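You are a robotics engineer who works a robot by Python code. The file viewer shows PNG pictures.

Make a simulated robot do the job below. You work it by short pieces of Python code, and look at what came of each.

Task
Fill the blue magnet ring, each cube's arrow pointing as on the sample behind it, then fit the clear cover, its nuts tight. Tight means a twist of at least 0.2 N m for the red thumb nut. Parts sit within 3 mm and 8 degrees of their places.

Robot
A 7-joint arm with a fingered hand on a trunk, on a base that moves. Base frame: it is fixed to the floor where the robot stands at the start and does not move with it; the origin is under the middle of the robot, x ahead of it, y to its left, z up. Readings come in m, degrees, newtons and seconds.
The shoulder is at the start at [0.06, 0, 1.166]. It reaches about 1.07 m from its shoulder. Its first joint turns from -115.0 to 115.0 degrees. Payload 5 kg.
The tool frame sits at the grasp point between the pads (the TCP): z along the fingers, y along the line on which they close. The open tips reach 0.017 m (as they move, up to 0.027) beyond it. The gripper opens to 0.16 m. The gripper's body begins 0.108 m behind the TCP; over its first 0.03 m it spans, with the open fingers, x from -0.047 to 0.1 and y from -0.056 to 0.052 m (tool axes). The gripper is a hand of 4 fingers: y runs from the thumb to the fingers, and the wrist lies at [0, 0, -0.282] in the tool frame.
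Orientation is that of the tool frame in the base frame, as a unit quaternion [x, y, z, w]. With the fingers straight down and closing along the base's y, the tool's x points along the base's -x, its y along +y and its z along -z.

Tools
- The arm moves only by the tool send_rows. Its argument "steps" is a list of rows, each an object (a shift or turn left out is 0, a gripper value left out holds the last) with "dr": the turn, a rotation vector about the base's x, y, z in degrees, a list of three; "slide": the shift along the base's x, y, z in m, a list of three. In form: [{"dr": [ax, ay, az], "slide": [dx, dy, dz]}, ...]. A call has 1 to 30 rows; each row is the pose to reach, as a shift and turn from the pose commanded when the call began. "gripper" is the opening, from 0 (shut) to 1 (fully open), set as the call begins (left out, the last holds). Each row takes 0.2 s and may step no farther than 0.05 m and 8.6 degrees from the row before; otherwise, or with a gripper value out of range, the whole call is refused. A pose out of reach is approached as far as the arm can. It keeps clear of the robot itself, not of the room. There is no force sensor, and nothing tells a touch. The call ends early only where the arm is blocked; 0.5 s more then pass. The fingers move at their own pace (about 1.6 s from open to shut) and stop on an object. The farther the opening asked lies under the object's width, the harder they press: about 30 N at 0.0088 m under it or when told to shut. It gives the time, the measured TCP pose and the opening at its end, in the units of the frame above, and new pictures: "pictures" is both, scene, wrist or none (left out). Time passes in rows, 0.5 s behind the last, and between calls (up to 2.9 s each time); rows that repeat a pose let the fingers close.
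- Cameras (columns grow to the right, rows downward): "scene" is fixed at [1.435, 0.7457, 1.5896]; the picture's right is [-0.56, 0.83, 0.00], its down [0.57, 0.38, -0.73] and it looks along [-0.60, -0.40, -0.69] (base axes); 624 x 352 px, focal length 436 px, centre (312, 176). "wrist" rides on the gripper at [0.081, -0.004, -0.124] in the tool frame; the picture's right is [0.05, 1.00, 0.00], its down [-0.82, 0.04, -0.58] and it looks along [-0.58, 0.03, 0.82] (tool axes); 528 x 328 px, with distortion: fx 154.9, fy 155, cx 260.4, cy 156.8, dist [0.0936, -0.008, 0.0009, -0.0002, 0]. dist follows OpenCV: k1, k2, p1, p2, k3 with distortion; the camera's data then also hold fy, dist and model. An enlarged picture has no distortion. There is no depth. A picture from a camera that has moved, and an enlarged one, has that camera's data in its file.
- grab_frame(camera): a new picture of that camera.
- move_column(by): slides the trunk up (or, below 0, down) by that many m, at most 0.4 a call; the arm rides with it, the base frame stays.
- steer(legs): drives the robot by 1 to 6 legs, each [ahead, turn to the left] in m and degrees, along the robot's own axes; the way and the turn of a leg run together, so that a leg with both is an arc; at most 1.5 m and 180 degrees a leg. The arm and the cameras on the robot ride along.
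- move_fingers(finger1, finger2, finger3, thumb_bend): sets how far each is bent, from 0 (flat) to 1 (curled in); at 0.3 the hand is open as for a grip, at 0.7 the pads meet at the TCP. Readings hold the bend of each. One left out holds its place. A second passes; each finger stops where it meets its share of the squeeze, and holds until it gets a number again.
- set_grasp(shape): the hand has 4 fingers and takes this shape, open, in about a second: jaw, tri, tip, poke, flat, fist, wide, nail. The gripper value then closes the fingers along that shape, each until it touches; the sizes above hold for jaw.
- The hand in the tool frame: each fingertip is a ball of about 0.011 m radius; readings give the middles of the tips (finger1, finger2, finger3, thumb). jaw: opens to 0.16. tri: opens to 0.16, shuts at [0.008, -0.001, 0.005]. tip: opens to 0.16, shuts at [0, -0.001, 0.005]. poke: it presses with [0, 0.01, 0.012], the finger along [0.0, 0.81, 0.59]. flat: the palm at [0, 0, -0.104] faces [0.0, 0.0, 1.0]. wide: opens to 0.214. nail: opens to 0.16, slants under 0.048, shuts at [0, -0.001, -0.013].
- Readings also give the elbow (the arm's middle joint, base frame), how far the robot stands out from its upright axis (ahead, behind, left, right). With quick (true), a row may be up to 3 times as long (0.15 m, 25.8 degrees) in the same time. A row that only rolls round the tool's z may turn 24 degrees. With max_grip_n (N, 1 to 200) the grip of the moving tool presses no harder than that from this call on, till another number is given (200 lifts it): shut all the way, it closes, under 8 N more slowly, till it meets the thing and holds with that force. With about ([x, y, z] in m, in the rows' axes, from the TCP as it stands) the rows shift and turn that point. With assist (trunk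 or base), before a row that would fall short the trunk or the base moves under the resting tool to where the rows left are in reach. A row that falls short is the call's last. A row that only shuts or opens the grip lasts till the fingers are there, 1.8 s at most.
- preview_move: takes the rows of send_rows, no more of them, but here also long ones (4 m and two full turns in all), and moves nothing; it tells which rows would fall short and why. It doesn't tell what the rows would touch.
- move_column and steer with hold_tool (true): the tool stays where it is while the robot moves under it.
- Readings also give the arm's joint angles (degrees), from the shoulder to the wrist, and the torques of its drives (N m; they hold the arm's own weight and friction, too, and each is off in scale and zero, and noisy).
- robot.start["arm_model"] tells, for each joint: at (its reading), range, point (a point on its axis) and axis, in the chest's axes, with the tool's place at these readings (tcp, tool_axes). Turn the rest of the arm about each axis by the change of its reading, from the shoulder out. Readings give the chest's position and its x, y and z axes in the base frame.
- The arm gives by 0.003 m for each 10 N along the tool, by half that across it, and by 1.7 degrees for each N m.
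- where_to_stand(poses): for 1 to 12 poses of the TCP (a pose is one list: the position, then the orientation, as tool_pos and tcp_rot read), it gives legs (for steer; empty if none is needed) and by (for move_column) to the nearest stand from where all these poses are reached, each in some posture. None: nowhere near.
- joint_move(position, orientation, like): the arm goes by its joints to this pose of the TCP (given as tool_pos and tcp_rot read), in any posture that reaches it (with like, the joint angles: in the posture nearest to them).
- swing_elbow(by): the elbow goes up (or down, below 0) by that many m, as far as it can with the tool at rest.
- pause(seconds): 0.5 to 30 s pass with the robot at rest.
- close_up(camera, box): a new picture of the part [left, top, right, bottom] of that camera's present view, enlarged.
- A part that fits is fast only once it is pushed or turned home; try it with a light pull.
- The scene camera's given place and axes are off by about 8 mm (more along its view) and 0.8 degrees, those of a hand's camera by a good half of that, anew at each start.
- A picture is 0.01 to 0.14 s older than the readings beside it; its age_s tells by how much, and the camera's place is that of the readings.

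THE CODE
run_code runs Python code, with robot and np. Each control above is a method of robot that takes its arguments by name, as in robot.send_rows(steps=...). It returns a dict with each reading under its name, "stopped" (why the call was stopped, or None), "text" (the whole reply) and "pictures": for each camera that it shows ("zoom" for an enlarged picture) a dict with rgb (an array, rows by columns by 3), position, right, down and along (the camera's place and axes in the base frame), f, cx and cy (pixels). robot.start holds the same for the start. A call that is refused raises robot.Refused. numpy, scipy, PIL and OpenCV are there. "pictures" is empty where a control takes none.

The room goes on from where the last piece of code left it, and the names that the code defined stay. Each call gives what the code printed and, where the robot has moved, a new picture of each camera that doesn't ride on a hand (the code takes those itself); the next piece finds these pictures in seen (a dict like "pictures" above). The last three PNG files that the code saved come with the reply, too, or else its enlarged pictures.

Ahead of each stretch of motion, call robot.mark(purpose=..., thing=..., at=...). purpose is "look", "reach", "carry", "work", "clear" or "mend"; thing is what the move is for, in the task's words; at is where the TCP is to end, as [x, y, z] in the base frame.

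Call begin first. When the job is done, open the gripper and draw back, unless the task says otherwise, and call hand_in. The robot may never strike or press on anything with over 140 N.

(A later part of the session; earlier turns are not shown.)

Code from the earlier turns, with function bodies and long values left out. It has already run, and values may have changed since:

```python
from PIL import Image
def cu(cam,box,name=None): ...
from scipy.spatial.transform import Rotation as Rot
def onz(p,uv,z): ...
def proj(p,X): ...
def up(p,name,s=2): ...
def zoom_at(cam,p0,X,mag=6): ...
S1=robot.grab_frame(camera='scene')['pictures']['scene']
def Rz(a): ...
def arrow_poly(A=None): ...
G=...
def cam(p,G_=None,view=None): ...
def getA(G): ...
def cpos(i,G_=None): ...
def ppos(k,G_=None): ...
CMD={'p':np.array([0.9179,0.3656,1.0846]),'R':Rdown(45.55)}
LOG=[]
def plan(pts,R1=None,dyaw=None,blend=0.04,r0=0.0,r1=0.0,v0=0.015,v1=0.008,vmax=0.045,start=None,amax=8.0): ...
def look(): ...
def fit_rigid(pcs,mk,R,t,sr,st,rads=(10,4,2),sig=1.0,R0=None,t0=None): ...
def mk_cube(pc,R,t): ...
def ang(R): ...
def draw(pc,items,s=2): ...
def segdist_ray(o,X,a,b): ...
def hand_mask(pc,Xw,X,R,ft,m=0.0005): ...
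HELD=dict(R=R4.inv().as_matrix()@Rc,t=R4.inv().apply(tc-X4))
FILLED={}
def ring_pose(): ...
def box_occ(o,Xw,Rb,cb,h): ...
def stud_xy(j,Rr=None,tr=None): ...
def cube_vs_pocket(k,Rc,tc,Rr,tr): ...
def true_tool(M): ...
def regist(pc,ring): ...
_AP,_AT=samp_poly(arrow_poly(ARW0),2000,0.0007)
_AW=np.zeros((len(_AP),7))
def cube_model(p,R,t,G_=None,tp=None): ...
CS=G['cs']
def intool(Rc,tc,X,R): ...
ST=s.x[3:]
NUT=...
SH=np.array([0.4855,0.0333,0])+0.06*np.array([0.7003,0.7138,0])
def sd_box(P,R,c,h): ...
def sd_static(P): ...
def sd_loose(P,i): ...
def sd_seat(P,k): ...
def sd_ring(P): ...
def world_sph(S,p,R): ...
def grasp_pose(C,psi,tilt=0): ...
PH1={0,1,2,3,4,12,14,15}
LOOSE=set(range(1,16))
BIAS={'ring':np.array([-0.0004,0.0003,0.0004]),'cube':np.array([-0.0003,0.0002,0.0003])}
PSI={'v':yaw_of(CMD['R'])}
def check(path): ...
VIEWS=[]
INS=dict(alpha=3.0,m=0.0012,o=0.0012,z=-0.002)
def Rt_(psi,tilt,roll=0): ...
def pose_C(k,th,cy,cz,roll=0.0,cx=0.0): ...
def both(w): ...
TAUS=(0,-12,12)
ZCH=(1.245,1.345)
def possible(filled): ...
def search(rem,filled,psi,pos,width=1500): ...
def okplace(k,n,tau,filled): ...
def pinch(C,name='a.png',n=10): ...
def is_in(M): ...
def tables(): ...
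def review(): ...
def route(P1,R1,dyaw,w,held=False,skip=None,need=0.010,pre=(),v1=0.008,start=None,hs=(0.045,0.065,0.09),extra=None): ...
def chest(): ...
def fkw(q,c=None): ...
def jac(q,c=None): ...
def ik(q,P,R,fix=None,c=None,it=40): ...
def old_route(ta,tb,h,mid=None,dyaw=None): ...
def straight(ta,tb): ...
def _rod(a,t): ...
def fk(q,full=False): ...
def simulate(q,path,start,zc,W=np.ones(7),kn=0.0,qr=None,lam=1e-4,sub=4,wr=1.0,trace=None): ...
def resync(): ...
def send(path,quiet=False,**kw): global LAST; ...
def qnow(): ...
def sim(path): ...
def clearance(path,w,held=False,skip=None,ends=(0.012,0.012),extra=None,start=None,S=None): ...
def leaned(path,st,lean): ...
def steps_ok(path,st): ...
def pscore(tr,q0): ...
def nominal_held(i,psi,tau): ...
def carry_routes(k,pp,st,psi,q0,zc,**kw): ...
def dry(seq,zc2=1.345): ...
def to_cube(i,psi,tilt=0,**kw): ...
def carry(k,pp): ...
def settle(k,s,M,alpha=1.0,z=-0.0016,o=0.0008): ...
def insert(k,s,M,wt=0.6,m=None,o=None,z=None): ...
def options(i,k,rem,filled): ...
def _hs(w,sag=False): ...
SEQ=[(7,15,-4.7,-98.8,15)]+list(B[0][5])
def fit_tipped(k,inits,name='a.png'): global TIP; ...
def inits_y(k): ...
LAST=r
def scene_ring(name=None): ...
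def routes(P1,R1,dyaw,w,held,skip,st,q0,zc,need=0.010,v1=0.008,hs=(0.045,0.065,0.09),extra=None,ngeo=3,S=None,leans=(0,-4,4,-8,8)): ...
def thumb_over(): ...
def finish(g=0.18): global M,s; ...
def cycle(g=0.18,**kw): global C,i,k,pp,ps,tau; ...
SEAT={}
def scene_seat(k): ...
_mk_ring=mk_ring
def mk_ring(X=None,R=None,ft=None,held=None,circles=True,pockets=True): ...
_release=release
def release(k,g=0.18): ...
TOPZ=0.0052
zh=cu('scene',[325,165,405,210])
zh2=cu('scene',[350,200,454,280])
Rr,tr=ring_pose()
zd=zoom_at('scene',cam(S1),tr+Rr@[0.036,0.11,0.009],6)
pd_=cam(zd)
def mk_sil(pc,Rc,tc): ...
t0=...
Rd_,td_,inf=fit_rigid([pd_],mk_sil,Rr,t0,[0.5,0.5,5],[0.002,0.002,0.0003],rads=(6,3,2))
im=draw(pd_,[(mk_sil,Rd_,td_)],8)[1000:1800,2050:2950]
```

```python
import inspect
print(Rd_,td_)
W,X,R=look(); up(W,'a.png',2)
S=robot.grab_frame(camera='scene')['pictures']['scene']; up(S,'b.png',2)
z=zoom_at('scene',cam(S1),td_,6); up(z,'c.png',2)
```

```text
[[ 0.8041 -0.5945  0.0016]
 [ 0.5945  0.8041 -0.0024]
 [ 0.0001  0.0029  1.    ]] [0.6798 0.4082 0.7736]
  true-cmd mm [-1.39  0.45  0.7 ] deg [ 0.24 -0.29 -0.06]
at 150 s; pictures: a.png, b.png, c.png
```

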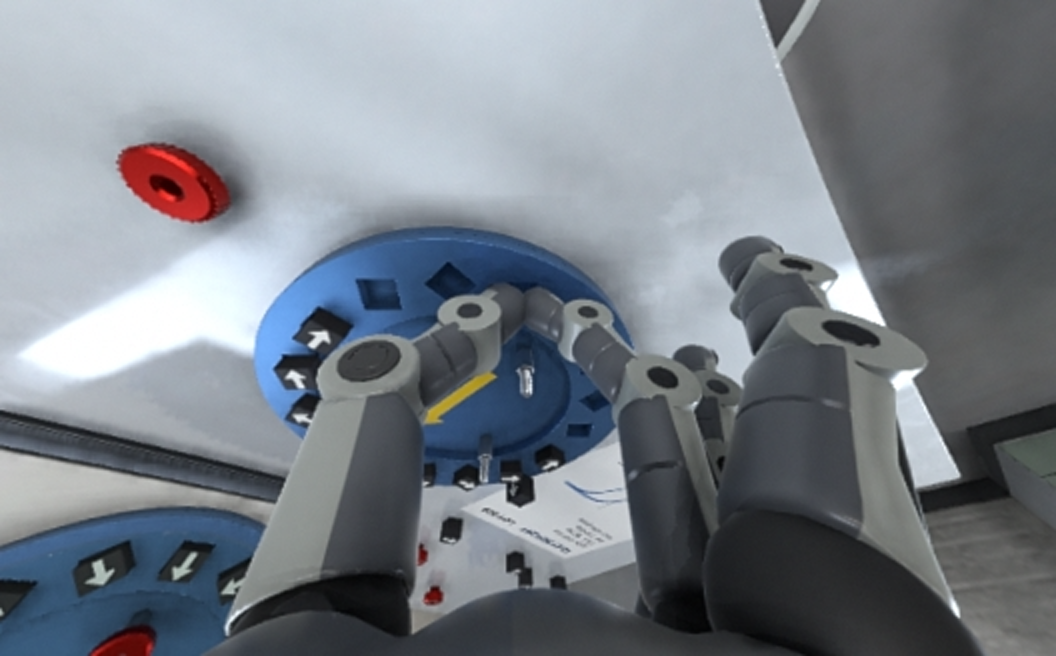

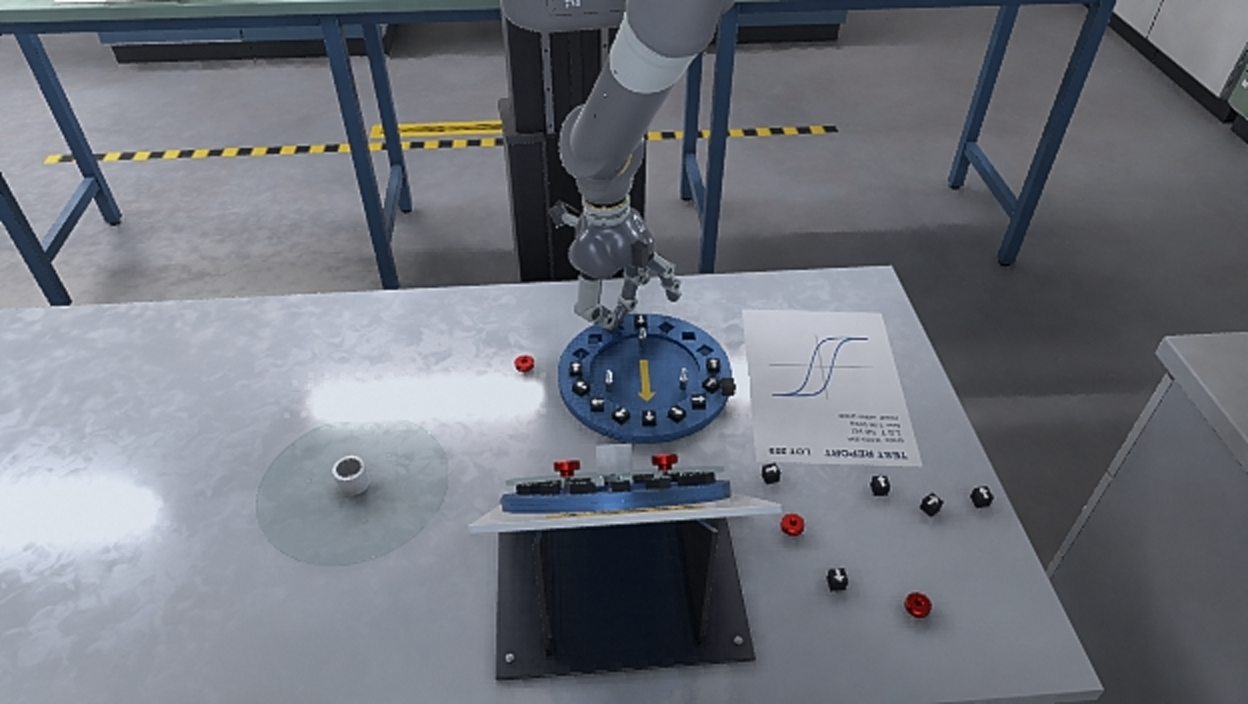

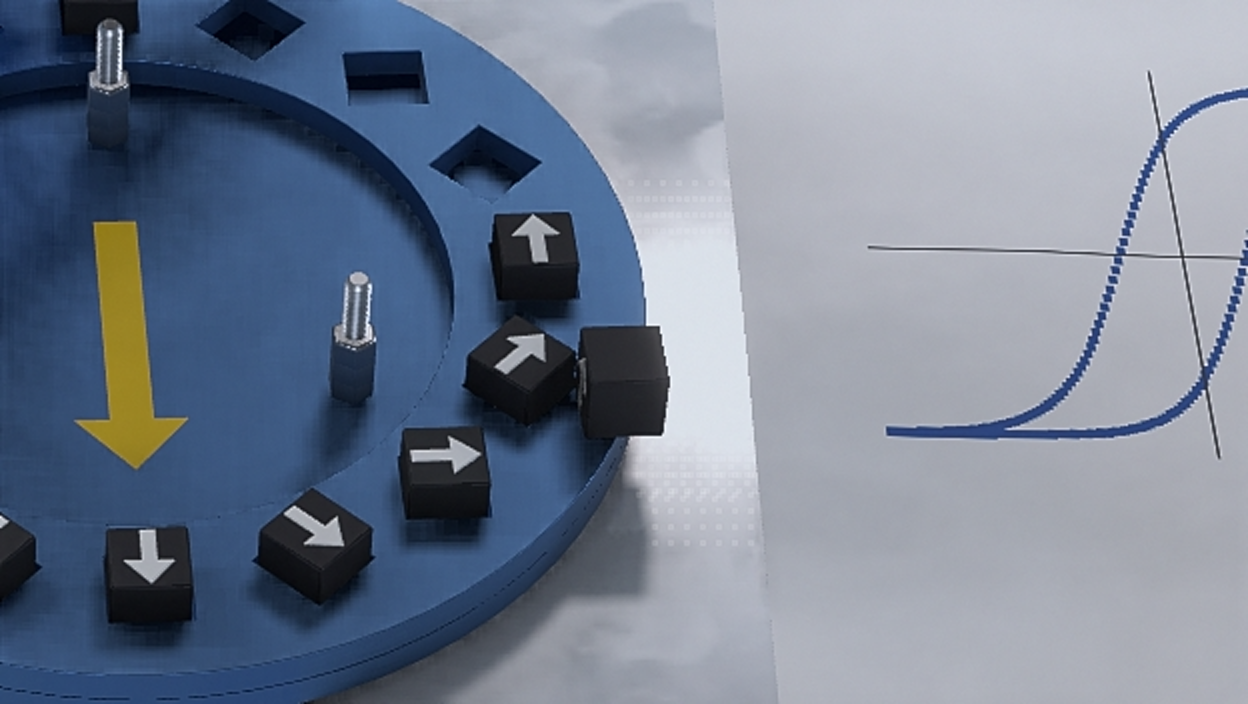

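```python
print(LAST['text'])
print(HELD, thumb_over())
for C_ in VIEWS[-11:]:
    print(C_['i'], intool(C_['Rc'],C_['tc'],C_['X'],C_['R']))
print(INS,TOPZ,CS,G['cb'],G['cs'])
Rr,tr=ring_pose()
for j in sorted(LOOSE): print(j,((cpos(j)-tr)@Rr*1000).round(0),G[f'a{j}'])
print('c4',((cpos(4)-tr)@Rr*1000).round(0),G['a4'])
for n_ in NUT: print('nut',((n_-tr)@Rr*1000).round(0))
print('SH',((np.r_[SH[:2],0]-tr)@Rr*1000).round(0), 'ST',((ST-tr)@Rr*1000).round(0))
z=zoom_at('wrist',cam(W),td_,6); up(z,'a.png',2)
```

```text
time: 150.3
tool_pos: [0.6574, 0.2094, 0.7741]
tcp_rot: [-0.65, 0.759, 0.028, -0.006]
width: 0.0
shape: tip
bend: [0.28, 0.71, 0.28, 0.7]
fingertips: [[0.0307, 0.0938, 0.0034], [0.0003, 0.007, 0.0062], [-0.03, 0.0944, 0.0041], [0.0001, -0.0111, 0.0035]]
joint angles: [-6.5, 76.4, -6.5, 139.7, -5.0, -43.0, -96.4]
joint torques: [2.24, -22.2, -0.08, 6.9, -0.2, 0.12, -0.29]
elbow: [0.7678, 0.3777, 1.3961]
joints allow a turn about the tool's z of: [320.0, -150.0]
trunk travel left (down, up): [-0.955, 0.035]
robot x, y, heading: [0.4877, 0.0307, 45.3]
stands out: [0.521, 0.302, 0.345, 0.345]
chest position: [0.4852, 0.0332, 1.3429]
chest axes: [[0.7003, 0.7138, -0.0001], [-0.7138, 0.7003, -0.0001], [0.0, 0.0001, 1.0]]
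{'R': array([[-1.    ,  0.0014, -0.0012],
       [ 0.0013,  0.9995,  0.0316],
       [ 0.0013,  0.0316, -0.9995]]), 't': array([-0.0018, -0.0009,  0.0036])} -0.0002485683536921342
11 (array([ 2.47, -1.79,  4.2 ]), array([0.99, 0.1 , 0.07]))
2 (array([0.32, 0.24, 6.42]), array([-0.15,  0.04, -0.32]))
1 (array([ 0.5 , -1.9 ,  5.89]), array([-0.08,  0.17, -0.21]))
14 (array([ 1.3 , -0.55,  4.22]), array([-0.07, -0.17, -0.19]))
9 (array([ 1.52, -0.3 ,  4.57]), array([-0.11,  0.14,  0.08]))
15 (array([ 0.26, -1.38,  8.84]), array([ 0.13, 24.99,  0.2 ]))
7 (array([-1.71, -0.67,  5.63]), array([  0.22, -14.91,   0.39]))
12 (array([ 0.08, -0.82,  5.57]), array([ 0.24,  0.17, -0.03]))
6 (array([ 0.06, -0.18,  3.73]), array([0.18, 0.16, 0.12]))
4 (array([-0.99,  1.37,  4.87]), array([0.12, 0.26, 0.11]))
{'alpha': 3.0, 'm': 0.0014, 'o': 0.0011, 'z': -0.002} 0.0052 0.017868994207915413 0.0007897064822631114 0.017868994207915413
3 [182. 145.   2.] 138.65142391211026
5 [206. 276.   2.] 217.56534777238886
8 [228. 394.   2.] 221.81310728083875
10 [237. 330.   2.] 160.47734306436476
13 [334. 194.   2.] 37.89029040897683
c4 [178. 192.   2.] 100.95543327984352
nut [ -24. -166.    0.]
nut [260. 157.   0.]
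nut [370. 274.   0.]
SH [-274.  -70. -756.] ST [278. -51. 113.]
at 150 s; pictures: a.png
```

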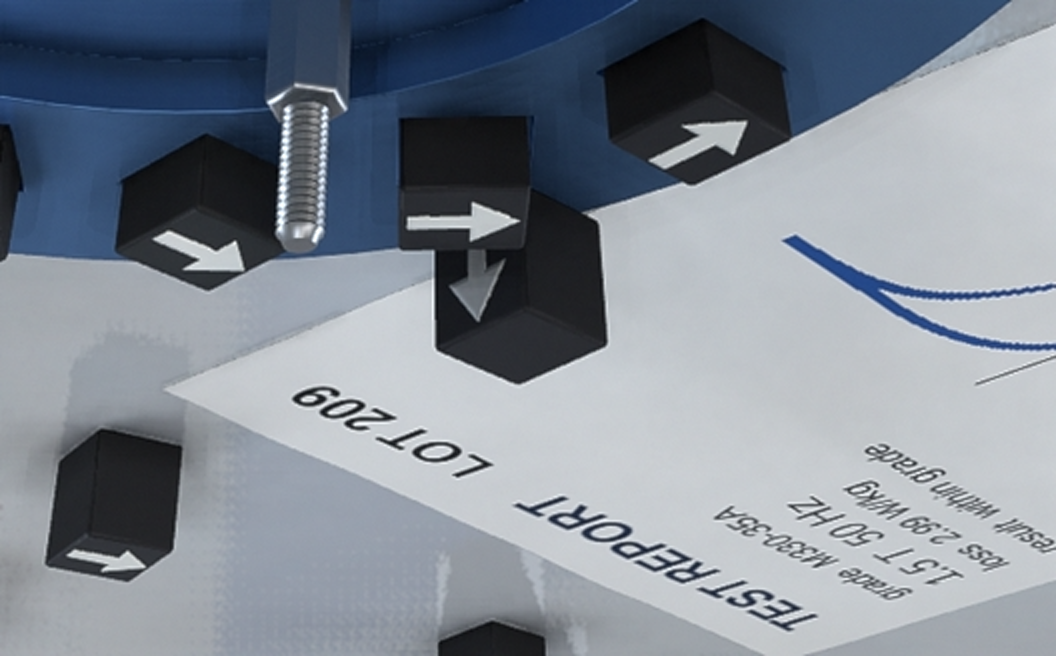

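```python
Rr,tr=ring_pose()
def RF(x,y,z): return tr+Rr@np.array([x,y,z])/1000
def Rlean(psi,th,rho):
    # th>0: camera side up (wrist leans toward tool -x); rho>0 lifts the finger side
    R=Rt_(psi,-th,0); a=np.radians(psi+180); ax=np.array([np.cos(a),np.sin(a),0])
    return Rot.from_rotvec(-np.radians(rho)*ax)*R
R_=Rlean(G['ra']-90,50,4); print((Rr.T@R_.as_matrix()).round(2))
for r_ in [x for x in LOG[-14:]]: print(r_[2]['time'],r_[2]['width'],r_[2]['bend'],r_[2]['fingertips'][1],r_[2]['fingertips'][3],r_[2]['fingertips'][0])
```

```text
[[ 0.05  1.    0.04]
 [ 0.64 -0.   -0.77]
 [-0.76  0.07 -0.64]]
122.8 0.014 [0.16, 0.68, 0.22, 0.66] [0.0001, 0.0151, 0.0061] [-0.0006, -0.0202, 0.0037] [0.0297, 0.1066, -0.0007]
124.3 0.0114 [0.16, 0.7, 0.23, 0.67] [0.0004, 0.0109, 0.0042] [-0.0003, -0.0138, 0.0018] [0.0297, 0.1066, -0.0007]
125.2 0.0088 [0.12, 0.71, 0.14, 0.67] [-0.0003, 0.0073, 0.0031] [0.0005, -0.0154, 0.0033] [0.0298, 0.1115, -0.0023]
126.4 0.0396 [0.02, 0.6, 0.01, 0.6] [-0.0002, 0.0299, 0.007] [0.0003, -0.0328, 0.0038] [0.0301, 0.1237, -0.0143]
128.0 0.0401 [0.01, 0.6, 0.01, 0.6] [-0.0002, 0.0299, 0.007] [0.0003, -0.0328, 0.0038] [0.0306, 0.1248, -0.0148]
133.2 0.0292 [0.02, 0.63, 0.01, 0.62] [0.0002, 0.0251, 0.0059] [-0.0008, -0.0267, 0.0043] [0.0306, 0.1248, -0.0148]
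134.7 0.0148 [0.12, 0.68, 0.12, 0.65] [-0.0001, 0.016, 0.0057] [0.0, -0.0197, 0.0037] [0.0304, 0.1131, -0.0051]
138.1 0.0142 [0.27, 0.68, 0.27, 0.66] [-0.0001, 0.016, 0.0057] [0.0, -0.0197, 0.0037] [0.0301, 0.0939, 0.0038]
139.4 0.0141 [0.27, 0.67, 0.27, 0.66] [-0.0001, 0.016, 0.0057] [-0.0003, -0.0208, 0.0034] [0.0301, 0.0939, 0.0038]
140.9 0.0341 [0.02, 0.63, 0.01, 0.61] [0.0002, 0.0246, 0.006] [-0.0004, -0.031, 0.0042] [0.0302, 0.1245, -0.0142]
144.2 0.03 [0.02, 0.63, 0.02, 0.63] [0.0002, 0.0246, 0.006] [-0.0011, -0.0265, 0.0044] [0.0302, 0.1245, -0.0142]
145.7 0.014 [0.12, 0.67, 0.13, 0.66] [0.0, 0.0173, 0.0057] [0.0002, -0.0196, 0.0045] [0.0301, 0.1131, -0.0047]
148.8 0.0 [0.18, 0.71, 0.18, 0.7] [0.0003, 0.007, 0.0062] [0.0001, -0.0111, 0.0035] [0.0295, 0.1048, -0.0012]
150.3 0.0 [0.28, 0.71, 0.28, 0.7] [0.0003, 0.007, 0.0062] [0.0001, -0.0111, 0.0035] [0.0307, 0.0938, 0.0034]
at 150 s; pictures: none, as the robot has not moved
```

```python
GP=np.array([0,-0.0005,0.0047])
def clear_at(P,R,w,sag,extra_box=None):
    S=_hs(w,sag); Q,r_=world_sph(S,P,R); d=sd_static(Q); d['ring']=sd_ring(Q); d['table']=Q[:,2]-G['zt']
    d.update({f'k{j}':sd_seat(Q,j) for j in FILLED}); d.update({f'c{j}':sd_loose(Q,j) for j in LOOSE})
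    return {k_:(round(float((v-r_).min())*1000,1),tuple((S[(v-r_).argmin(),:3]*1000).round().astype(int).tolist())) for k_,v in d.items() if (v-r_).min()<0.012}
for th in (45,50,55):
  for y0 in (107,109):
    R_=Rlean(G['ra']-90,th,4); P=RF(44.8,y0,15.2)-R_.apply(GP)
    print(th,y0,clear_at(P,R_,0.027,False)); print('     ',clear_at(P,R_,0.014,True))
sv=set(LOOSE)
G4=(G['x4'],G['y4'],G['a4']) if 'x4' in G else None
print(G4,[k_ for k_ in G if k_.endswith('4')]); print(TAUS,PH1,ZCH,SEQ)
```

```text
45 107 {'ring': (-1.2, (5, -32, 17)), 'k3': (4.2, (0, -25, 4)), 'k4': (-0.3, (0, -25, 4)), 'c3': (1.1, (30, 125, -15))}
      {'ring': (-0.7, (5, -26, 17)), 'table': (4.0, (30, 94, 5)), 'k3': (0.0, (0, -18, 4)), 'k4': (5.7, (0, -22, -4)), 'c3': (9.9, (30, 107, 0))}
45 109 {'ring': (-1.2, (5, -32, 17)), 'k3': (5.6, (0, -25, 4)), 'k4': (0.5, (0, -25, 4)), 'c3': (1.1, (30, 125, -15))}
      {'ring': (-0.7, (5, -26, 17)), 'table': (4.0, (30, 94, 5)), 'k3': (1.3, (0, -18, 4)), 'k4': (6.4, (0, -18, 4)), 'c3': (9.5, (30, 107, 0))}
50 107 {'ring': (-0.7, (5, -32, 17)), 'k3': (4.3, (0, -25, 4)), 'k4': (-0.3, (0, -25, 4)), 'c3': (-1.8, (30, 125, -15))}
      {'ring': (-0.3, (5, -26, 17)), 'table': (2.2, (30, 94, 5)), 'k3': (0.0, (0, -18, 4)), 'k4': (5.7, (0, -22, -4)), 'c3': (10.0, (30, 107, 0))}
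50 109 {'ring': (-0.7, (5, -32, 17)), 'k3': (5.6, (0, -25, 4)), 'k4': (0.5, (0, -25, 4)), 'c3': (-1.9, (30, 125, -15))}
      {'ring': (-0.3, (5, -26, 17)), 'table': (2.2, (30, 94, 5)), 'k3': (1.4, (0, -18, 4)), 'k4': (6.4, (0, -18, 4)), 'c3': (9.5, (30, 107, 0))}
55 107 {'ring': (-0.1, (5, -32, 17)), 'table': (11.0, (30, 119, -10)), 'k3': (4.3, (0, -25, 4)), 'k4': (-0.3, (0, -25, 4)), 'c3': (-4.7, (30, 125, -15))}
      {'ring': (0.3, (5, -26, 17)), 'table': (0.7, (30, 94, 5)), 'k3': (0.0, (0, -18, 4)), 'k4': (5.6, (0, -22, -4)), 'c3': (10.3, (30, 107, 0))}
55 109 {'ring': (-0.1, (5, -32, 17)), 'table': (11.0, (30, 119, -10)), 'k3': (5.7, (0, -25, 4)), 'k4': (0.5, (0, -25, 4)), 'c3': (-4.8, (30, 125, -15))}
      {'ring': (0.3, (5, -26, 17)), 'table': (0.7, (30, 94, 5)), 'k3': (1.4, (0, -18, 4)), 'k4': (6.4, (0, -18, 4)), 'c3': (9.8, (30, 107, 0))}
(np.float64(0.7374225869845236), np.float64(0.5545498623945413), np.float64(100.95543327984352)) ['x4', 'y4', 'a4', 'x14', 'y14', 'a14', 's4', 'w4', 'v1_4', 'v2_4', 'v3_4', 'v7_4', 'v5_4']
(0, -12, 12) {0, 1, 2, 3, 4, 12, 14, 15} (1.245, 1.345) [(10, 11, -19.5, -8.8, 0, 12, 7), (3, 7, -41.3, -188.8, 0, 12, 12), (13, 10, -52.1, 36.2, 0, 12, 12), (8, 6, 41.8, 126.2, 0, 12, 12), (5, 5, 37.6, 81.2, 0, 12, 12)]
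at 150 s; pictures: none, as the robot has not moved
```

```python
def Rlean(psi,th,rho):
    R=Rt_(psi,th,0); a=np.radians(psi+180); ax=np.array([np.cos(a),np.sin(a),0])
    return Rot.from_rotvec(-np.radians(rho)*ax)*R
print((Rr.T@Rlean(G['ra']-90,50,4).as_matrix()).round(2))
for th in (45,50,55):
  for y0 in (107,109):
    R_=Rlean(G['ra']-90,th,4); P=RF(44.8,y0,15.2)-R_.apply(GP)
    print(th,y0,clear_at(P,R_,0.027,False)); print('     ',clear_at(P,R_,0.014,True))
```

```text
[[-0.05  1.    0.04]
 [ 0.64 -0.    0.77]
 [ 0.76  0.07 -0.64]]
45 107 {'sbase': (6.4, (-30, 125, -15)), 'ring': (-1.2, (-5, -32, 17)), 'k3': (3.1, (0, -25, 4)), 'k4': (-1.6, (0, -29, -4))}
      {'ring': (-0.7, (-5, -26, 17)), 'table': (4.0, (-30, 94, 5)), 'k3': (-1.1, (0, -18, 4)), 'k4': (2.1, (-5, -30, -18)), 'k2': (10.3, (-5, 36, -12))}
45 109 {'sbase': (6.3, (-30, 125, -15)), 'ring': (-1.2, (-5, -32, 17)), 'k3': (4.4, (0, -25, 4)), 'k4': (-1.6, (0, -29, -4))}
      {'ring': (-0.7, (-5, -26, 17)), 'table': (4.0, (-30, 94, 5)), 'k3': (0.2, (0, -18, 4)), 'k4': (2.1, (-5, -30, -18)), 'k2': (11.7, (-5, 36, -12))}
50 107 {'sbase': (4.4, (-30, 125, -15)), 'ring': (-0.7, (-5, -32, 17)), 'k3': (3.0, (0, -25, 4)), 'k4': (-2.0, (0, -29, -4)), 'k2': (11.3, (-5, 42, -12))}
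      {'ring': (-0.3, (-5, -26, 17)), 'table': (2.2, (-30, 94, 5)), 'k3': (-1.2, (0, -18, 4)), 'k4': (0.5, (-5, -30, -18)), 'k2': (8.9, (-5, 36, -12))}
50 109 {'sbase': (4.4, (-30, 125, -15)), 'ring': (-0.7, (-5, -32, 17)), 'k3': (4.4, (0, -25, 4)), 'k4': (-2.0, (0, -29, -4))}
      {'ring': (-0.3, (-5, -26, 17)), 'table': (2.2, (-30, 94, 5)), 'k3': (0.1, (0, -18, 4)), 'k4': (0.5, (-5, -30, -18)), 'k2': (10.4, (-5, 36, -12))}
55 107 {'sbase': (2.8, (-30, 125, -15)), 'ring': (-0.1, (-5, -32, 17)), 'table': (11.0, (-30, 119, -10)), 'k3': (2.9, (0, -25, 4)), 'k4': (-2.6, (-5, -37, -18)), 'k2': (10.1, (-5, 42, -12))}
      {'ring': (0.3, (-5, -26, 17)), 'table': (0.7, (-30, 94, 5)), 'k3': (-1.3, (0, -18, 4)), 'k4': (-1.2, (-5, -30, -18)), 'k2': (7.6, (-5, 36, -12))}
55 109 {'sbase': (2.8, (-30, 125, -15)), 'ring': (-0.1, (-5, -32, 17)), 'table': (11.0, (-30, 119, -10)), 'k3': (4.3, (0, -25, 4)), 'k4': (-2.6, (-5, -37, -18)), 'k2': (11.5, (-5, 42, -12))}
      {'ring': (0.3, (-5, -26, 17)), 'table': (0.7, (-30, 94, 5)), 'k3': (0.1, (0, -18, 4)), 'k4': (-1.2, (-5, -30, -18)), 'k2': (9.1, (-5, 36, -12))}
at 150 s; pictures: none, as the robot has not moved
```

```python
TH1,TH2,RHO=42,-23,2.5
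RD1=Rlean(G['ra']-90,TH1,RHO); PD1=RF(45.3,108.5,16.0)-RD1.apply(GP)
print(clear_at(PD1,RD1,0.026,False)); print(clear_at(PD1-Rr@[0.0005,0,0],RD1,0.014,True))
_sd_static0=sd_static
XB={}
def sd_static(P):
    d=_sd_static0(P)
    for n_,(R_,c_,h_) in XB.items(): d[n_]=sd_box(P,R_,c_,h_)
    return d
XB['drop']=(Rd_,td_-[0,0,0.009],0.009)
zc=LAST['chest position'][2]
oo=routes(PD1+[0,0,0.026],RD1,G['ra']-90-PSI['v'],0.029,False,None,dict(CMD),qnow(),zc,need=0.008)
for o in oo[:4]: print(len(o['path']),o['q'].round(0),o['d'],o['lean'],o['c'],o['bad'],round(o['cost'],1))
o1=oo[0]; tr_=[]; simulate(qnow(),o1['path'],(CMD['p'],CMD['R']),zc,trace=tr_); print(np.array(tr_).round(0))
print(((np.array([p for p,R in o1['path']])-tr)@Rr*1000).round(0))
```

```text
{'sbase': (5.6, (-30, 125, -15)), 'ring': (0.2, (-5, -32, 17)), 'k3': (3.9, (0, -24, 4)), 'k4': (0.6, (0, -29, -4))}
{'ring': (0.4, (-5, -26, 17)), 'table': (3.4, (-30, 94, 5)), 'k3': (0.5, (0, -18, 4)), 'k4': (4.5, (0, -22, -4))}
21 [ 56.  90.  33. 121.   1.  -3. -39.] (0.045, None, 0, 0) 0 (0.0095, 'k8', 0) 0 14.1
21 [ 56.  90.  33. 121.   1.  -3. -39.] (0.045, (0.68, -0.17), 0, 0) 0 (0.0095, 'k8', 0) 0 14.2
21 [ 56.  90.  33. 121.  -1.  -3. -37.] (0.045, None, 0, 0) 4 (0.0095, 'k8', 0) 0 14.6
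21 [ 56.  90.  33. 121.   3.  -3. -41.] (0.045, None, 0, 0) -4 (0.0095, 'k8', 0) 0 14.6
[[ -6.  73.  -7. 142.  -7. -41. -97.]
 [ -1.  70.  -6. 144.  -8. -41. -93.]
 [  4.  68.  -3. 145. -10. -40. -90.]
 [  9.  67.  -1. 144. -11. -38. -86.]
 [ 14.  67.   2. 143. -12. -37. -82.]
 [ 19.  67.   5. 142. -13. -35. -78.]
 [ 23.  68.   7. 142. -13. -33. -75.]
 [ 28.  69.  10. 141. -14. -31. -71.]
 [ 32.  70.  13. 140. -14. -29. -68.]
 [ 37.  71.  15. 138. -14. -27. -65.]
 [ 41.  72.  18. 137. -14. -24. -62.]
 [ 44.  74.  20. 136. -13. -22. -59.]
 [ 47.  76.  23. 135. -12. -19. -56.]
 [ 50.  77.  25. 133. -11. -17. -54.]
 [ 53.  79.  27. 132.  -9. -14. -51.]
 [ 55.  81.  28. 130.  -7. -12. -48.]
 [ 56.  83.  30. 129.  -5.  -9. -46.]
 [ 57.  85.  31. 127.  -2.  -7. -43.]
 [ 57.  86.  33. 125.   1.  -4. -40.]
 [ 56.  88.  33. 122.   2.  -3. -39.]
 [ 56.  90.  33. 121.   1.  -3. -39.]]
[[-90. -40.  40.]
 [-88. -38.  56.]
 [-81. -30.  64.]
 [-73. -22.  67.]
 [-66. -14.  68.]
 [-58.  -6.  68.]
 [-52.   1.  68.]
 [-45.   8.  68.]
 [-38.  15.  68.]
 [-32.  22.  68.]
 [-26.  29.  67.]
 [-19.  36.  67.]
 [-12.  43.  67.]
 [ -6.  50.  67.]
 [  1.  58.  67.]
 [  9.  66.  67.]
 [ 17.  74.  66.]
 [ 25.  84.  66.]
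 [ 35.  94.  64.]
 [ 45. 105.  56.]
 [ 46. 105.  46.]]
at 150 s; pictures: none, as the robot has not moved
```

```python
q1_=simulate(o1['q'],[(PD1,RD1)],o1['path'][-1],zc); print(q1_.round(0))
cub=lambda R,t,h=0.009:np.array([np.r_[t+R@(np.array([a,b,c])*0.0045),0.0062] for a in(-1,1) for b in(-1,1) for c in(-1,1)])
ctr_t=RD1.inv().apply(td_-[0,0,0.009]-PD1); EX=cub(RD1.inv().as_matrix()@Rd_,ctr_t)
XB.clear()
for (x,y,psi) in ((55,-172,-25),(55,-172,-45),(70,-160,-20),(40,-190,-15),(90,-150,-45),(90,-180,-15)):
    R2=Rlean(psi,TH2,RHO); P2=RF(x,y,-15.6+19)-R2.apply(GP)
    oo=routes(P2,R2,psi-(G['ra']-90),0.015,True,None,dict(p=PD1,R=RD1),q1_,zc,need=0.008,extra=EX)
    if not oo: print(x,y,psi,'none'); continue
    o=oo[0]; print(x,y,psi,len(o['path']),o['q'].round(0),o['d'],o['lean'],o['c'],o['bad'],clear_at(P2,R2,0.014,True),clear_at(P2,R2,0.03,False))
    P3,R3=grasp_pose(RF(x,y,2.3),psi,0); q3=simulate(o['q'],plan([P3],R3,start=dict(p=P2,R=R2)),(P2,R2),zc); print('    regrip',q3.round(0),clear_at(P3,R3,0.03,False))
```

```text
[ 56.  93.  32. 117.   0.  -2. -40.]
55 -172 -25 14 [  9.  76.  -2. 127.  39. -47. -39.] (0.045, None, 0, 0) 0 (0.0035, 'k3', 0) 0 {'table': (-0.9, (30, 94, 5))} {'table': (2.3, (5, -34, 17))}
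    regrip [ 31.  70.   3. 121.   9. -15. -51.] {'table': (2.9, (-5, -34, 17))}
55 -172 -45 13 [ -0.  75.  -6. 123.  48. -31. -30.] (0.045, None, 0, 0) 0 (0.0042, 'k3', 0) 0 {'table': (-0.9, (30, 94, 5))} {'sbase': (9.2, (30, 125, -15)), 'table': (2.3, (5, -34, 17))}
    regrip [ 32.  70.   4. 122.  16. -16. -38.] {'table': (2.9, (-5, -34, 17))}
70 -160 -20 14 [  7.  76.  -2. 127.  38. -46. -42.] (0.045, None, 0, 0) 0 (0.0036, 'k3', 0) 0 {'table': (-0.9, (30, 94, 5))} {'sring': (7.2, (-30, 125, -15)), 'table': (2.3, (5, -34, 17))}
    regrip [ 29.  70.   3. 120.   9. -13. -54.] {'sring': (5.4, (-30, 125, -15)), 'sbase': (7.1, (-30, 119, -10)), 'table': (2.9, (-5, -34, 17))}
40 -190 -15 14 [ 17.  77.  -1. 130.  32. -56. -46.] (0.045, None, 0, 0) 0 (0.0042, 'k3', 0) 0 {'ring': (9.8, (30, 90, -8)), 'table': (-0.9, (30, 94, 5))} {'table': (2.3, (5, -34, 17))}
    regrip [ 34.  70.   2. 122.   3. -15. -58.] {'table': (2.9, (-5, -34, 17))}
90 -150 -45 none
90 -180 -15 14 [ 10.  75.  -4. 125.  32. -45. -46.] (0.045, None, 0, 0) 0 (0.0041, 'k3', 0) 0 {'sbase': (7.9, (-30, 94, 5)), 'table': (-0.9, (30, 94, 5))} {'sring': (-4.1, (-30, 125, -15)), 'table': (2.3, (5, -34, 17))}
    regrip [ 30.  70.   2. 116.   4.  -8. -58.] {'plate': (11.4, (-30, 125, -15)), 'sring': (0.5, (-30, 125, -15)), 'sbase': (5.4, (-30, 119, -10)), 'table': (2.9, (-5, -34, 17))}
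at 150 s; pictures: none, as the robot has not moved
```

```python
check(o1['path'])
robot.mark(purpose='mend',thing='magnet cube that fell onto the rim of the ring',at=[float(v) for v in PD1])
r=send(o1['path'],gripper=0.165,max_grip_n=200); PSI['v']=G['ra']-90
print(r['fingertips'],r['bend'])
def see_drop(Rc,tc,name='a.png',sr=(0.3,0.3,1.5),st=(0.003,0.003,0.002),rads=(22,8,3,2)):
    W,X,R=look(); ft=LAST['fingertips']; z=zoom_at('wrist',cam(W),tc-Rc[:,2]*0.008,6)
    def mk(pc,Rc,tc):
        P,T,N,pol,kind=cube_model(pc,Rc,tc); ok=hand_mask(pc,P@Rc.T+tc,X,R,ft)&(kind>0); return P[ok],T[ok],N[ok],pol[ok]
    Rc,tc,inf=fit_rigid([cam(z)],mk,Rc,tc,sr,st,rads=rads); print(inf)
    Image.fromarray(draw(cam(z),[(mk,Rc,tc)])).save(name)
    return dict(W=W,X=X,R=R,z=z,Rc=Rc,tc=tc,inf=inf,ft=ft)
D1=see_drop(Rd_,td_); up(D1['W'],'b.png',2)
```

```text
t=154.9 n=21 at [0.6822 0.4063 0.8013] yaw -53.8 err mm [-0.8 -0.8  1.4] deg [-0.03  0.21  0.13] w=0.0249 q=[56.0, 89.8, 33.0, 120.5, 0.2, -2.9, -37.8] chest z 1.3453
[[0.03, 0.1246, -0.0147], [0.0003, 0.0231, 0.0068], [-0.0303, 0.1234, -0.0141], [0.0001, -0.0263, 0.0039]] [0.01, 0.64, 0.02, 0.64]
  true-cmd mm [-2.06  0.01  0.04] deg [-0.06  0.16 -0.04]
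{'n': 114, 'of': 120, 'med': 0.27, 'sd': array([0.27, 0.23, 0.29, 0.04, 0.1 , 0.55]), 'x': array([ 0.16,  0.42,  0.56, -1.59,  0.4 , -2.12])}
at 155 s; pictures: scene, a.png, b.png
```

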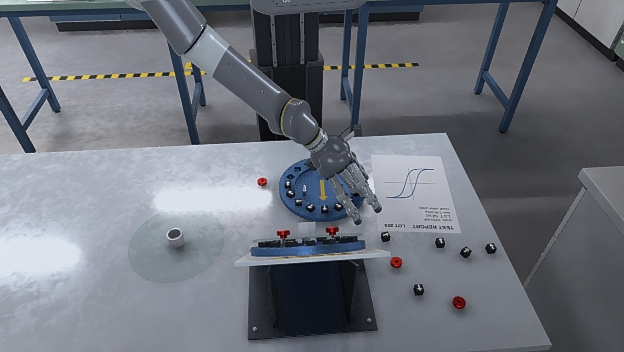

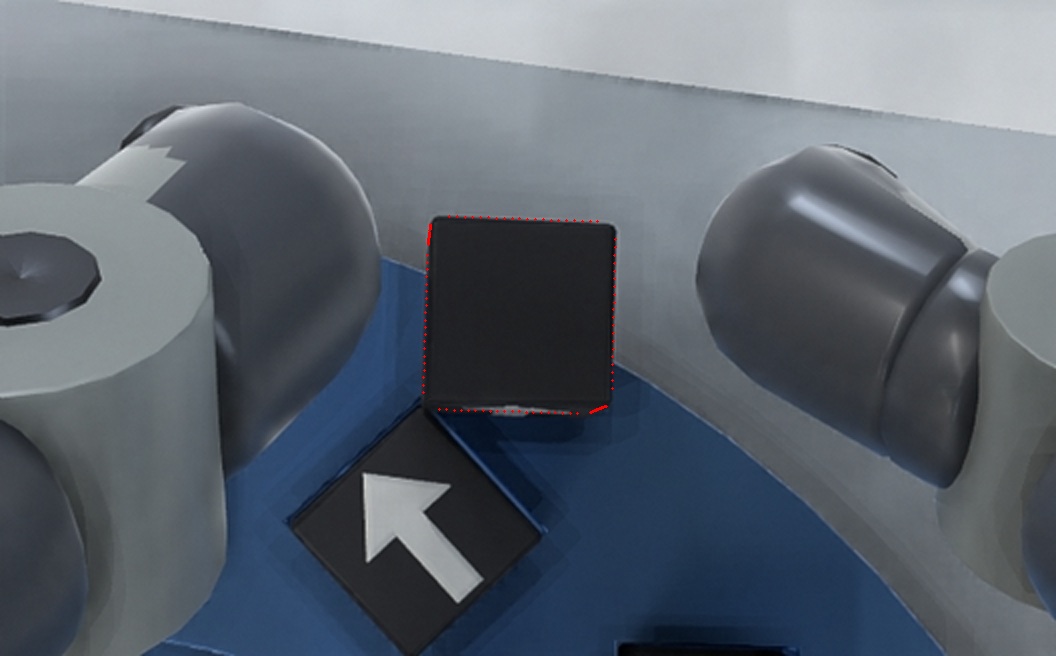

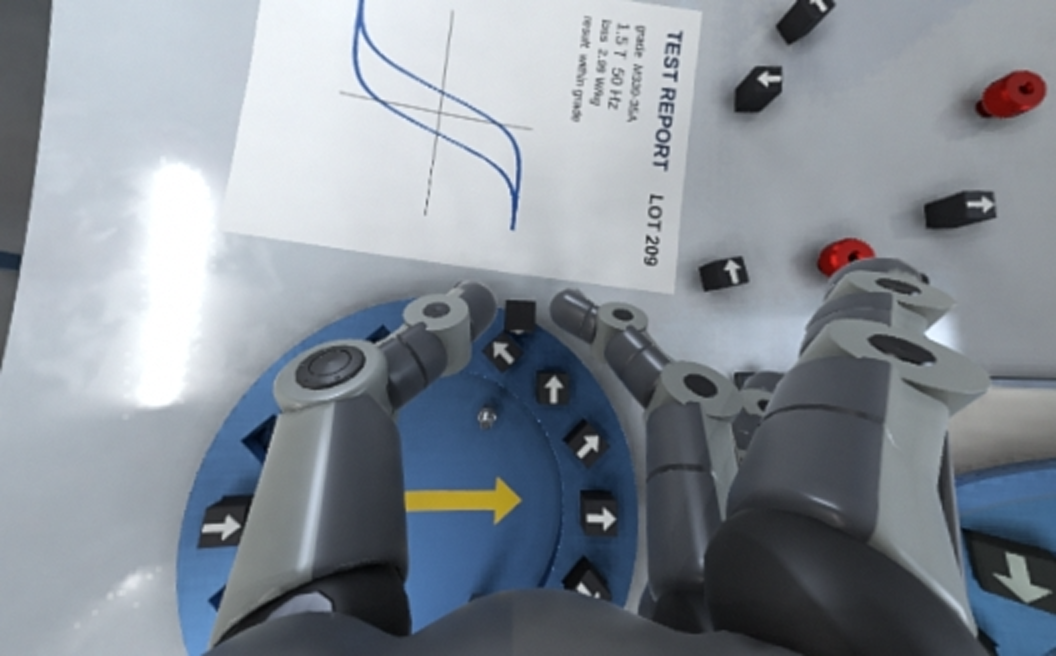

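```python
def ring_fit(W,X,R,pts,mag=4,held=None,name=None):
    zs=[zoom_at('wrist',cam(W),p,mag) for p in pts]; mk=mk_ring(X,R,LAST['fingertips'],held)
    Rr_,tr_,inf=fit_rigid([cam(q) for q in zs],mk,*ring_pose(),[0.12,0.12,0.15],[0.002]*3,rads=(12,4,2),sig=2); print('  ring',inf)
    if name: Image.fromarray(np.vstack([draw(cam(q),[(mk,Rr_,tr_)],1) for q in zs])).save(name)
    return Rr_,tr_
rg=ring_fit(D1['W'],D1['X'],D1['R'],[ppos(3),ppos(0),ppos(8)],held=(D1['Rc'],D1['tc']),name='a.png')
Xt,Rt0=true_tool(dict(ring=rg,X=D1['X'],R=D1['R'])); print('true - cmd (ring frame)',((Xt-CMD['p'])@Rr*1000).round(2))
pc=regist(cam(D1['z']),rg)
def mk(pc,Rc,tc):
    P,T,N,pol,kind=cube_model(pc,Rc,tc); ok=(kind>0); return P[ok],T[ok],N[ok],pol[ok]
Rc,tc,inf=fit_rigid([pc],mk,Rd_,td_,[0.1,0.1,1.5],[0.002,0.002,0.0001],rads=(10,4,2)); print(inf,((tc-tr)@Rr*1000).round(2))
```

```text
ring {'n': 284, 'of': 284, 'med': 0.12, 'sd': array([0.09, 0.09, 0.04, 0.08, 0.05, 0.12]), 'x': array([-0.06,  0.09, -0.03, -1.99, -0.11, -1.2 ])}
true - cmd (ring frame) [-0.14  0.18  1.33]
{'n': 91, 'of': 120, 'med': 0.1, 'sd': array([0.1 , 0.09, 0.27, 0.03, 0.04, 0.1 ]), 'x': array([0.  , 0.01, 0.3 , 0.36, 0.28, 0.  ])} [ 45.26 108.38  17.87]
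at 155 s; pictures: a.png
```

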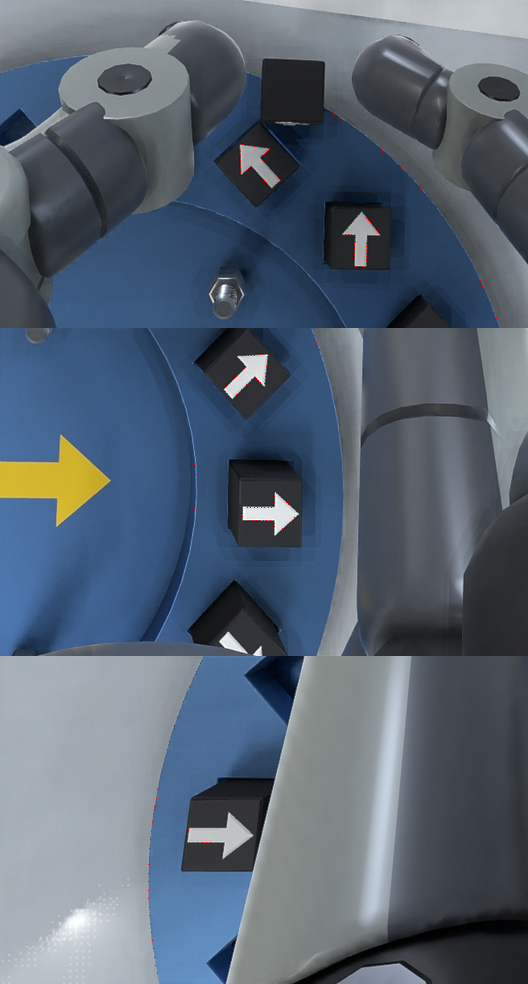

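```python
td_=tc.copy(); Rd_=Rc.copy()
P=PD1+Rr@np.array([0.0008,-0.0002,-0.0011])
path=plan([P],RD1,v0=0.012,v1=0.005); print(len(path))
r=send(path); print(r['fingertips'])
W,X,R=look(); rg=ring_fit(W,X,R,[ppos(3),ppos(0),ppos(8)],held=(Rd_,td_))
Xt,Rt0=true_tool(dict(ring=rg,X=X,R=R)); print('true - cmd (ring frame)',((Xt-CMD['p'])@Rr*1000).round(2))
for j in (1,3): print('tip',j,((Xt+Rt0.apply(r['fingertips'][j])-tr)@Rr*1000).round(1))
z=zoom_at('wrist',cam(W),td_,6); pc=regist(cam(z),rg); mk=lambda pc,Rc,tc:[a[(cube_model(pc,Rc,tc)[4]>0)&hand_mask(pc,cube_model(pc,Rc,tc)[0]@Rc.T+tc,Xt,Rt0,r['fingertips'])] for a in cube_model(pc,Rc,tc)[:4]]
Rc,tc,inf=fit_rigid([pc],mk,Rd_,td_,[0.1,0.1,1.5],[0.002,0.002,0.0001],rads=(10,4,2)); print(inf,((tc-tr)@Rr*1000).round(2))
Image.fromarray(draw(pc,[(mk,Rc,tc)])).save('a.png')
```

```text
3
t=155.8 n=3 at [0.683  0.4066 0.7742] yaw -53.8 err mm [-1.   0.4  3.1] deg [-0.05  0.27 -0.01] w=0.0249 q=[56.0, 93.5, 32.0, 116.6, -1.4, -2.0, -38.9] chest z 1.3454
[[0.03, 0.1246, -0.0147], [0.0003, 0.0231, 0.0068], [-0.0303, 0.1234, -0.0141], [0.0001, -0.0263, 0.0039]]
  true-cmd mm [-1.4   0.29  2.08] deg [0.02 0.26 0.02]
  ring {'n': 275, 'of': 275, 'med': 0.18, 'sd': array([0.08, 0.09, 0.03, 0.06, 0.05, 0.12]), 'x': array([-0.06,  0.07, -0.02, -1.3 ,  0.19,  0.27])}
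true - cmd (ring frame) [-0.1   0.15  1.91]
tip 1 [ 69.6 110.1  16.5]
tip 3 [ 20.2 108.   16.4]
{'n': 101, 'of': 120, 'med': 0.17, 'sd': array([0.1 , 0.09, 0.24, 0.03, 0.04, 0.1 ]), 'x': array([-0.03, -0.  , -0.12, -0.01,  0.01,  0.04])} [ 45.25 108.4   17.91]
at 156 s; pictures: scene, a.png
```

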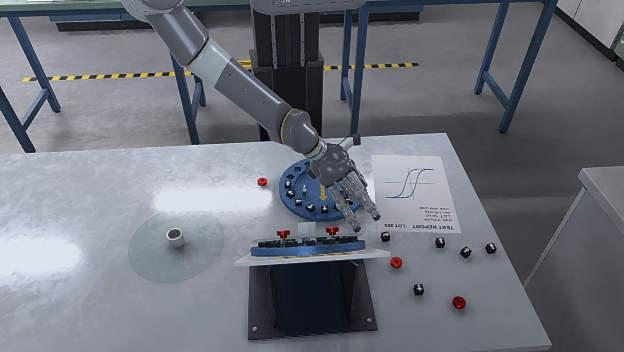

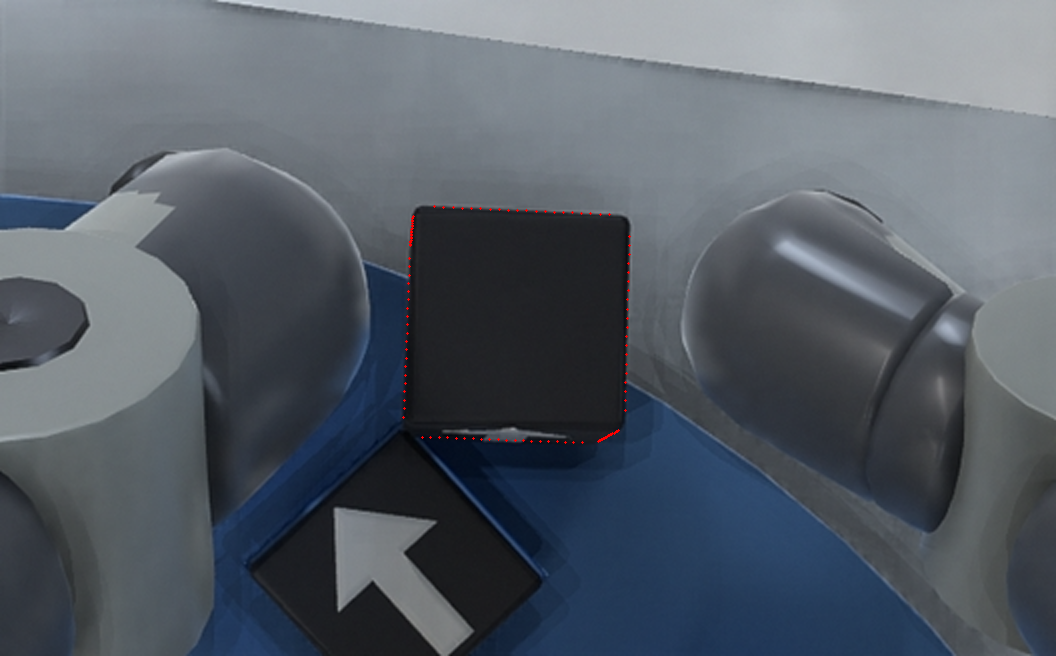

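```python
P=CMD['p']+[0,0,-0.001]
r=send([(P,RD1)]*5,gripper=0.0,max_grip_n=14); print(r['fingertips'],r['bend'])
W,X,R=look(); rg=ring_fit(W,X,R,[ppos(3),ppos(0),ppos(8)],held=(Rd_,td_))
Xt,Rt0=true_tool(dict(ring=rg,X=X,R=R)); print('true - cmd (ring frame)',((Xt-CMD['p'])@Rr*1000).round(2))
for j in (1,3): print('tip',j,((Xt+Rt0.apply(r['fingertips'][j])-tr)@Rr*1000).round(1))
z=zoom_at('wrist',cam(W),td_,6); pc=regist(cam(z),rg); mk=lambda pc,Rc,tc:[a[(cube_model(pc,Rc,tc)[4]>0)&hand_mask(pc,cube_model(pc,Rc,tc)[0]@Rc.T+tc,Xt,Rt0,r['fingertips'])] for a in cube_model(pc,Rc,tc)[:4]]
Rc,tc,inf=fit_rigid([pc],mk,Rd_,td_,[1,1,2.5],[0.002,0.002,0.0002],rads=(16,6,2)); print(inf,((tc-tr)@Rr*1000).round(2))
Image.fromarray(draw(pc,[(mk,Rc,tc)])).save('a.png')
```

```text
t=157.3 n=5 at [0.683  0.4066 0.7732] yaw -53.8 err mm [-3.5 -1.1  2.8] deg [-0.14  0.56  0.1 ] w=0.0118 q=[55.8, 93.5, 32.0, 116.6, -1.2, -1.7, -38.8] chest z 1.3453
[[0.0297, 0.1139, -0.006], [-0.0003, 0.0147, 0.0061], [-0.0289, 0.1089, -0.0026], [-0.0007, -0.021, 0.0042]] [0.11, 0.68, 0.14, 0.66]
  true-cmd mm [-3.52  0.93  2.47] deg [-0.08  0.52  0.14]
  ring {'n': 225, 'of': 236, 'med': 0.26, 'sd': array([0.09, 0.1 , 0.04, 0.06, 0.07, 0.14]), 'x': array([-0.09,  0.07,  0.04, -1.77,  0.9 , -0.36])}
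true - cmd (ring frame) [-1.37  1.02  2.97]
tip 1 [ 59.9 110.1  16.2]
tip 3 [ 24.2 108.5  16. ]
{'n': 33, 'of': 81, 'med': 0.17, 'sd': array([0.64, 0.82, 0.51, 1.58, 1.23, 0.2 ]), 'x': array([ 2.11,  1.52,  1.05, -0.3 ,  0.53, -0.05])} [ 45.33 108.98  17.82]
at 158 s; pictures: scene, a.png
```

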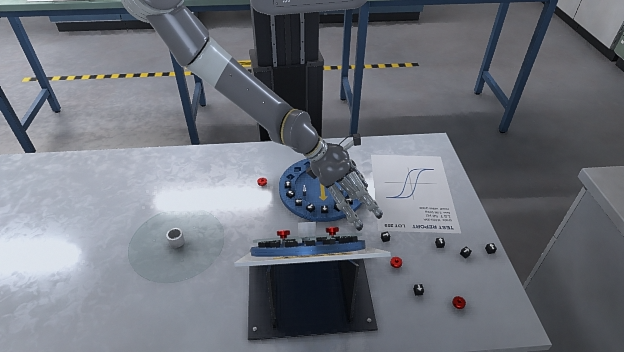

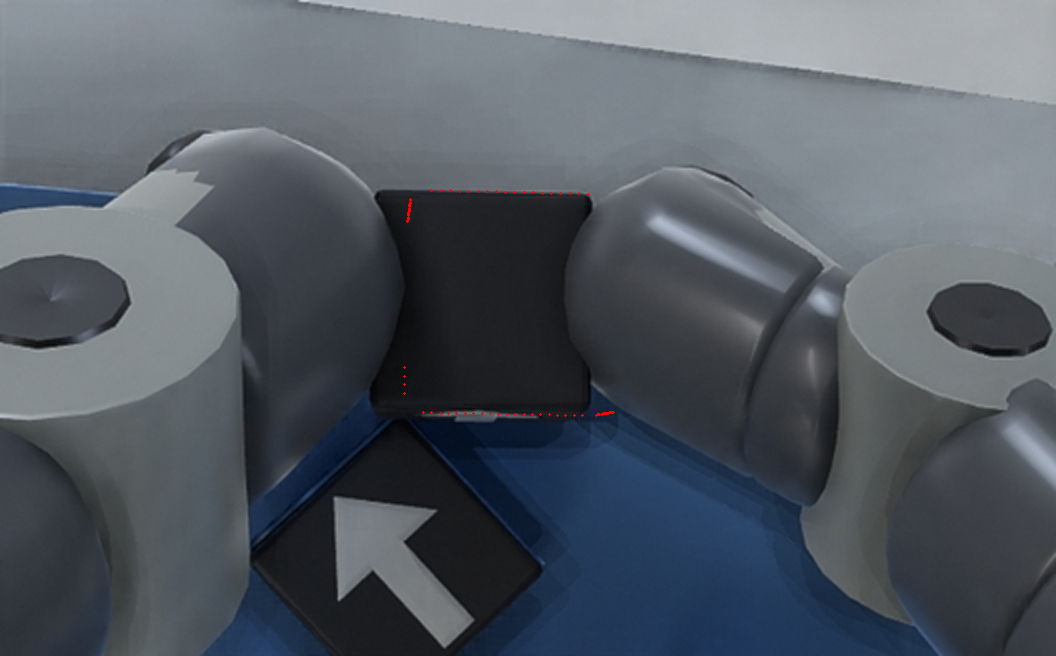

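```python
Rc,tc,inf=fit_rigid([pc],mk,Rd_,td_-Rr@[0.0028,0,0],[1,1,2.5],[0.002,0.002,0.0002],rads=(12,6,2)); print(inf,((tc-tr)@Rr*1000).round(2))
HD=dict(R=Rt0.inv().as_matrix()@Rc,t=Rt0.inv().apply(tc-Xt)); print(HD['t']*1000)
robot.mark(purpose='mend',thing='magnet cube that fell: lift it off the rim',at=[float(v) for v in CMD['p']+[0,0,0.035]])
r=send(plan([CMD['p']+[0,0,0.035]],RD1,v0=0.006,v1=0.015)); print(r['fingertips'],r['bend'])
def see_held(name='a.png',arrow=False):
    W,X,R=look(); ft=LAST['fingertips']; Rc=R.as_matrix()@HD['R']; tc=X+R.apply(HD['t']); z=zoom_at('wrist',cam(W),tc-Rc[:,2]*0.008,6)
    def mk(pc,Rc,tc):
        P,T,N,pol,kind=cube_model(pc,Rc,tc); ok=hand_mask(pc,P@Rc.T+tc,X,R,ft)&(kind>0); return P[ok],T[ok],N[ok],pol[ok]
    Rc,tc,inf=fit_rigid([cam(z)],mk,Rc,tc,[3,3,3],[0.002,0.002,0.0007],rads=(16,6,2)); print(inf)
    Image.fromarray(draw(cam(z),[(mk,Rc,tc)])).save(name)
    return W,X,R,Rc,tc,inf
W,X,R,Rc,tc,inf=see_held()
```

```text
{'n': 48, 'of': 80, 'med': 0.19, 'sd': array([0.63, 0.77, 0.46, 0.23, 0.2 , 0.2 ]), 'x': array([ 2.15,  1.39,  1.12,  0.02,  0.68, -0.05])} [ 42.87 108.92  17.82]
[ 0.3643 -2.295   3.6816]
t=158.6 n=3 at [0.683  0.4066 0.8082] yaw -53.8 err mm [-0.5 -1.5  1. ] deg [-0.15 -0.08 -0.16] w=0.0127 q=[56.1, 88.9, 33.1, 121.3, 0.0, -3.0, -37.2] chest z 1.3453
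[[0.029, 0.0951, 0.0055], [-0.0004, 0.0162, 0.0064], [-0.0301, 0.0963, 0.0044], [0.001, -0.0195, 0.0042]] [0.27, 0.67, 0.26, 0.66]
  true-cmd mm [-1.   -1.14 -0.01] deg [-0.15 -0.01 -0.01]
{'n': 80, 'of': 81, 'med': 0.15, 'sd': array([0.65, 0.72, 0.31, 0.11, 0.14, 0.42]), 'x': array([ 2.74, -2.75,  1.8 ,  0.82,  0.58,  0.14])}
at 159 s; pictures: scene, a.png
```

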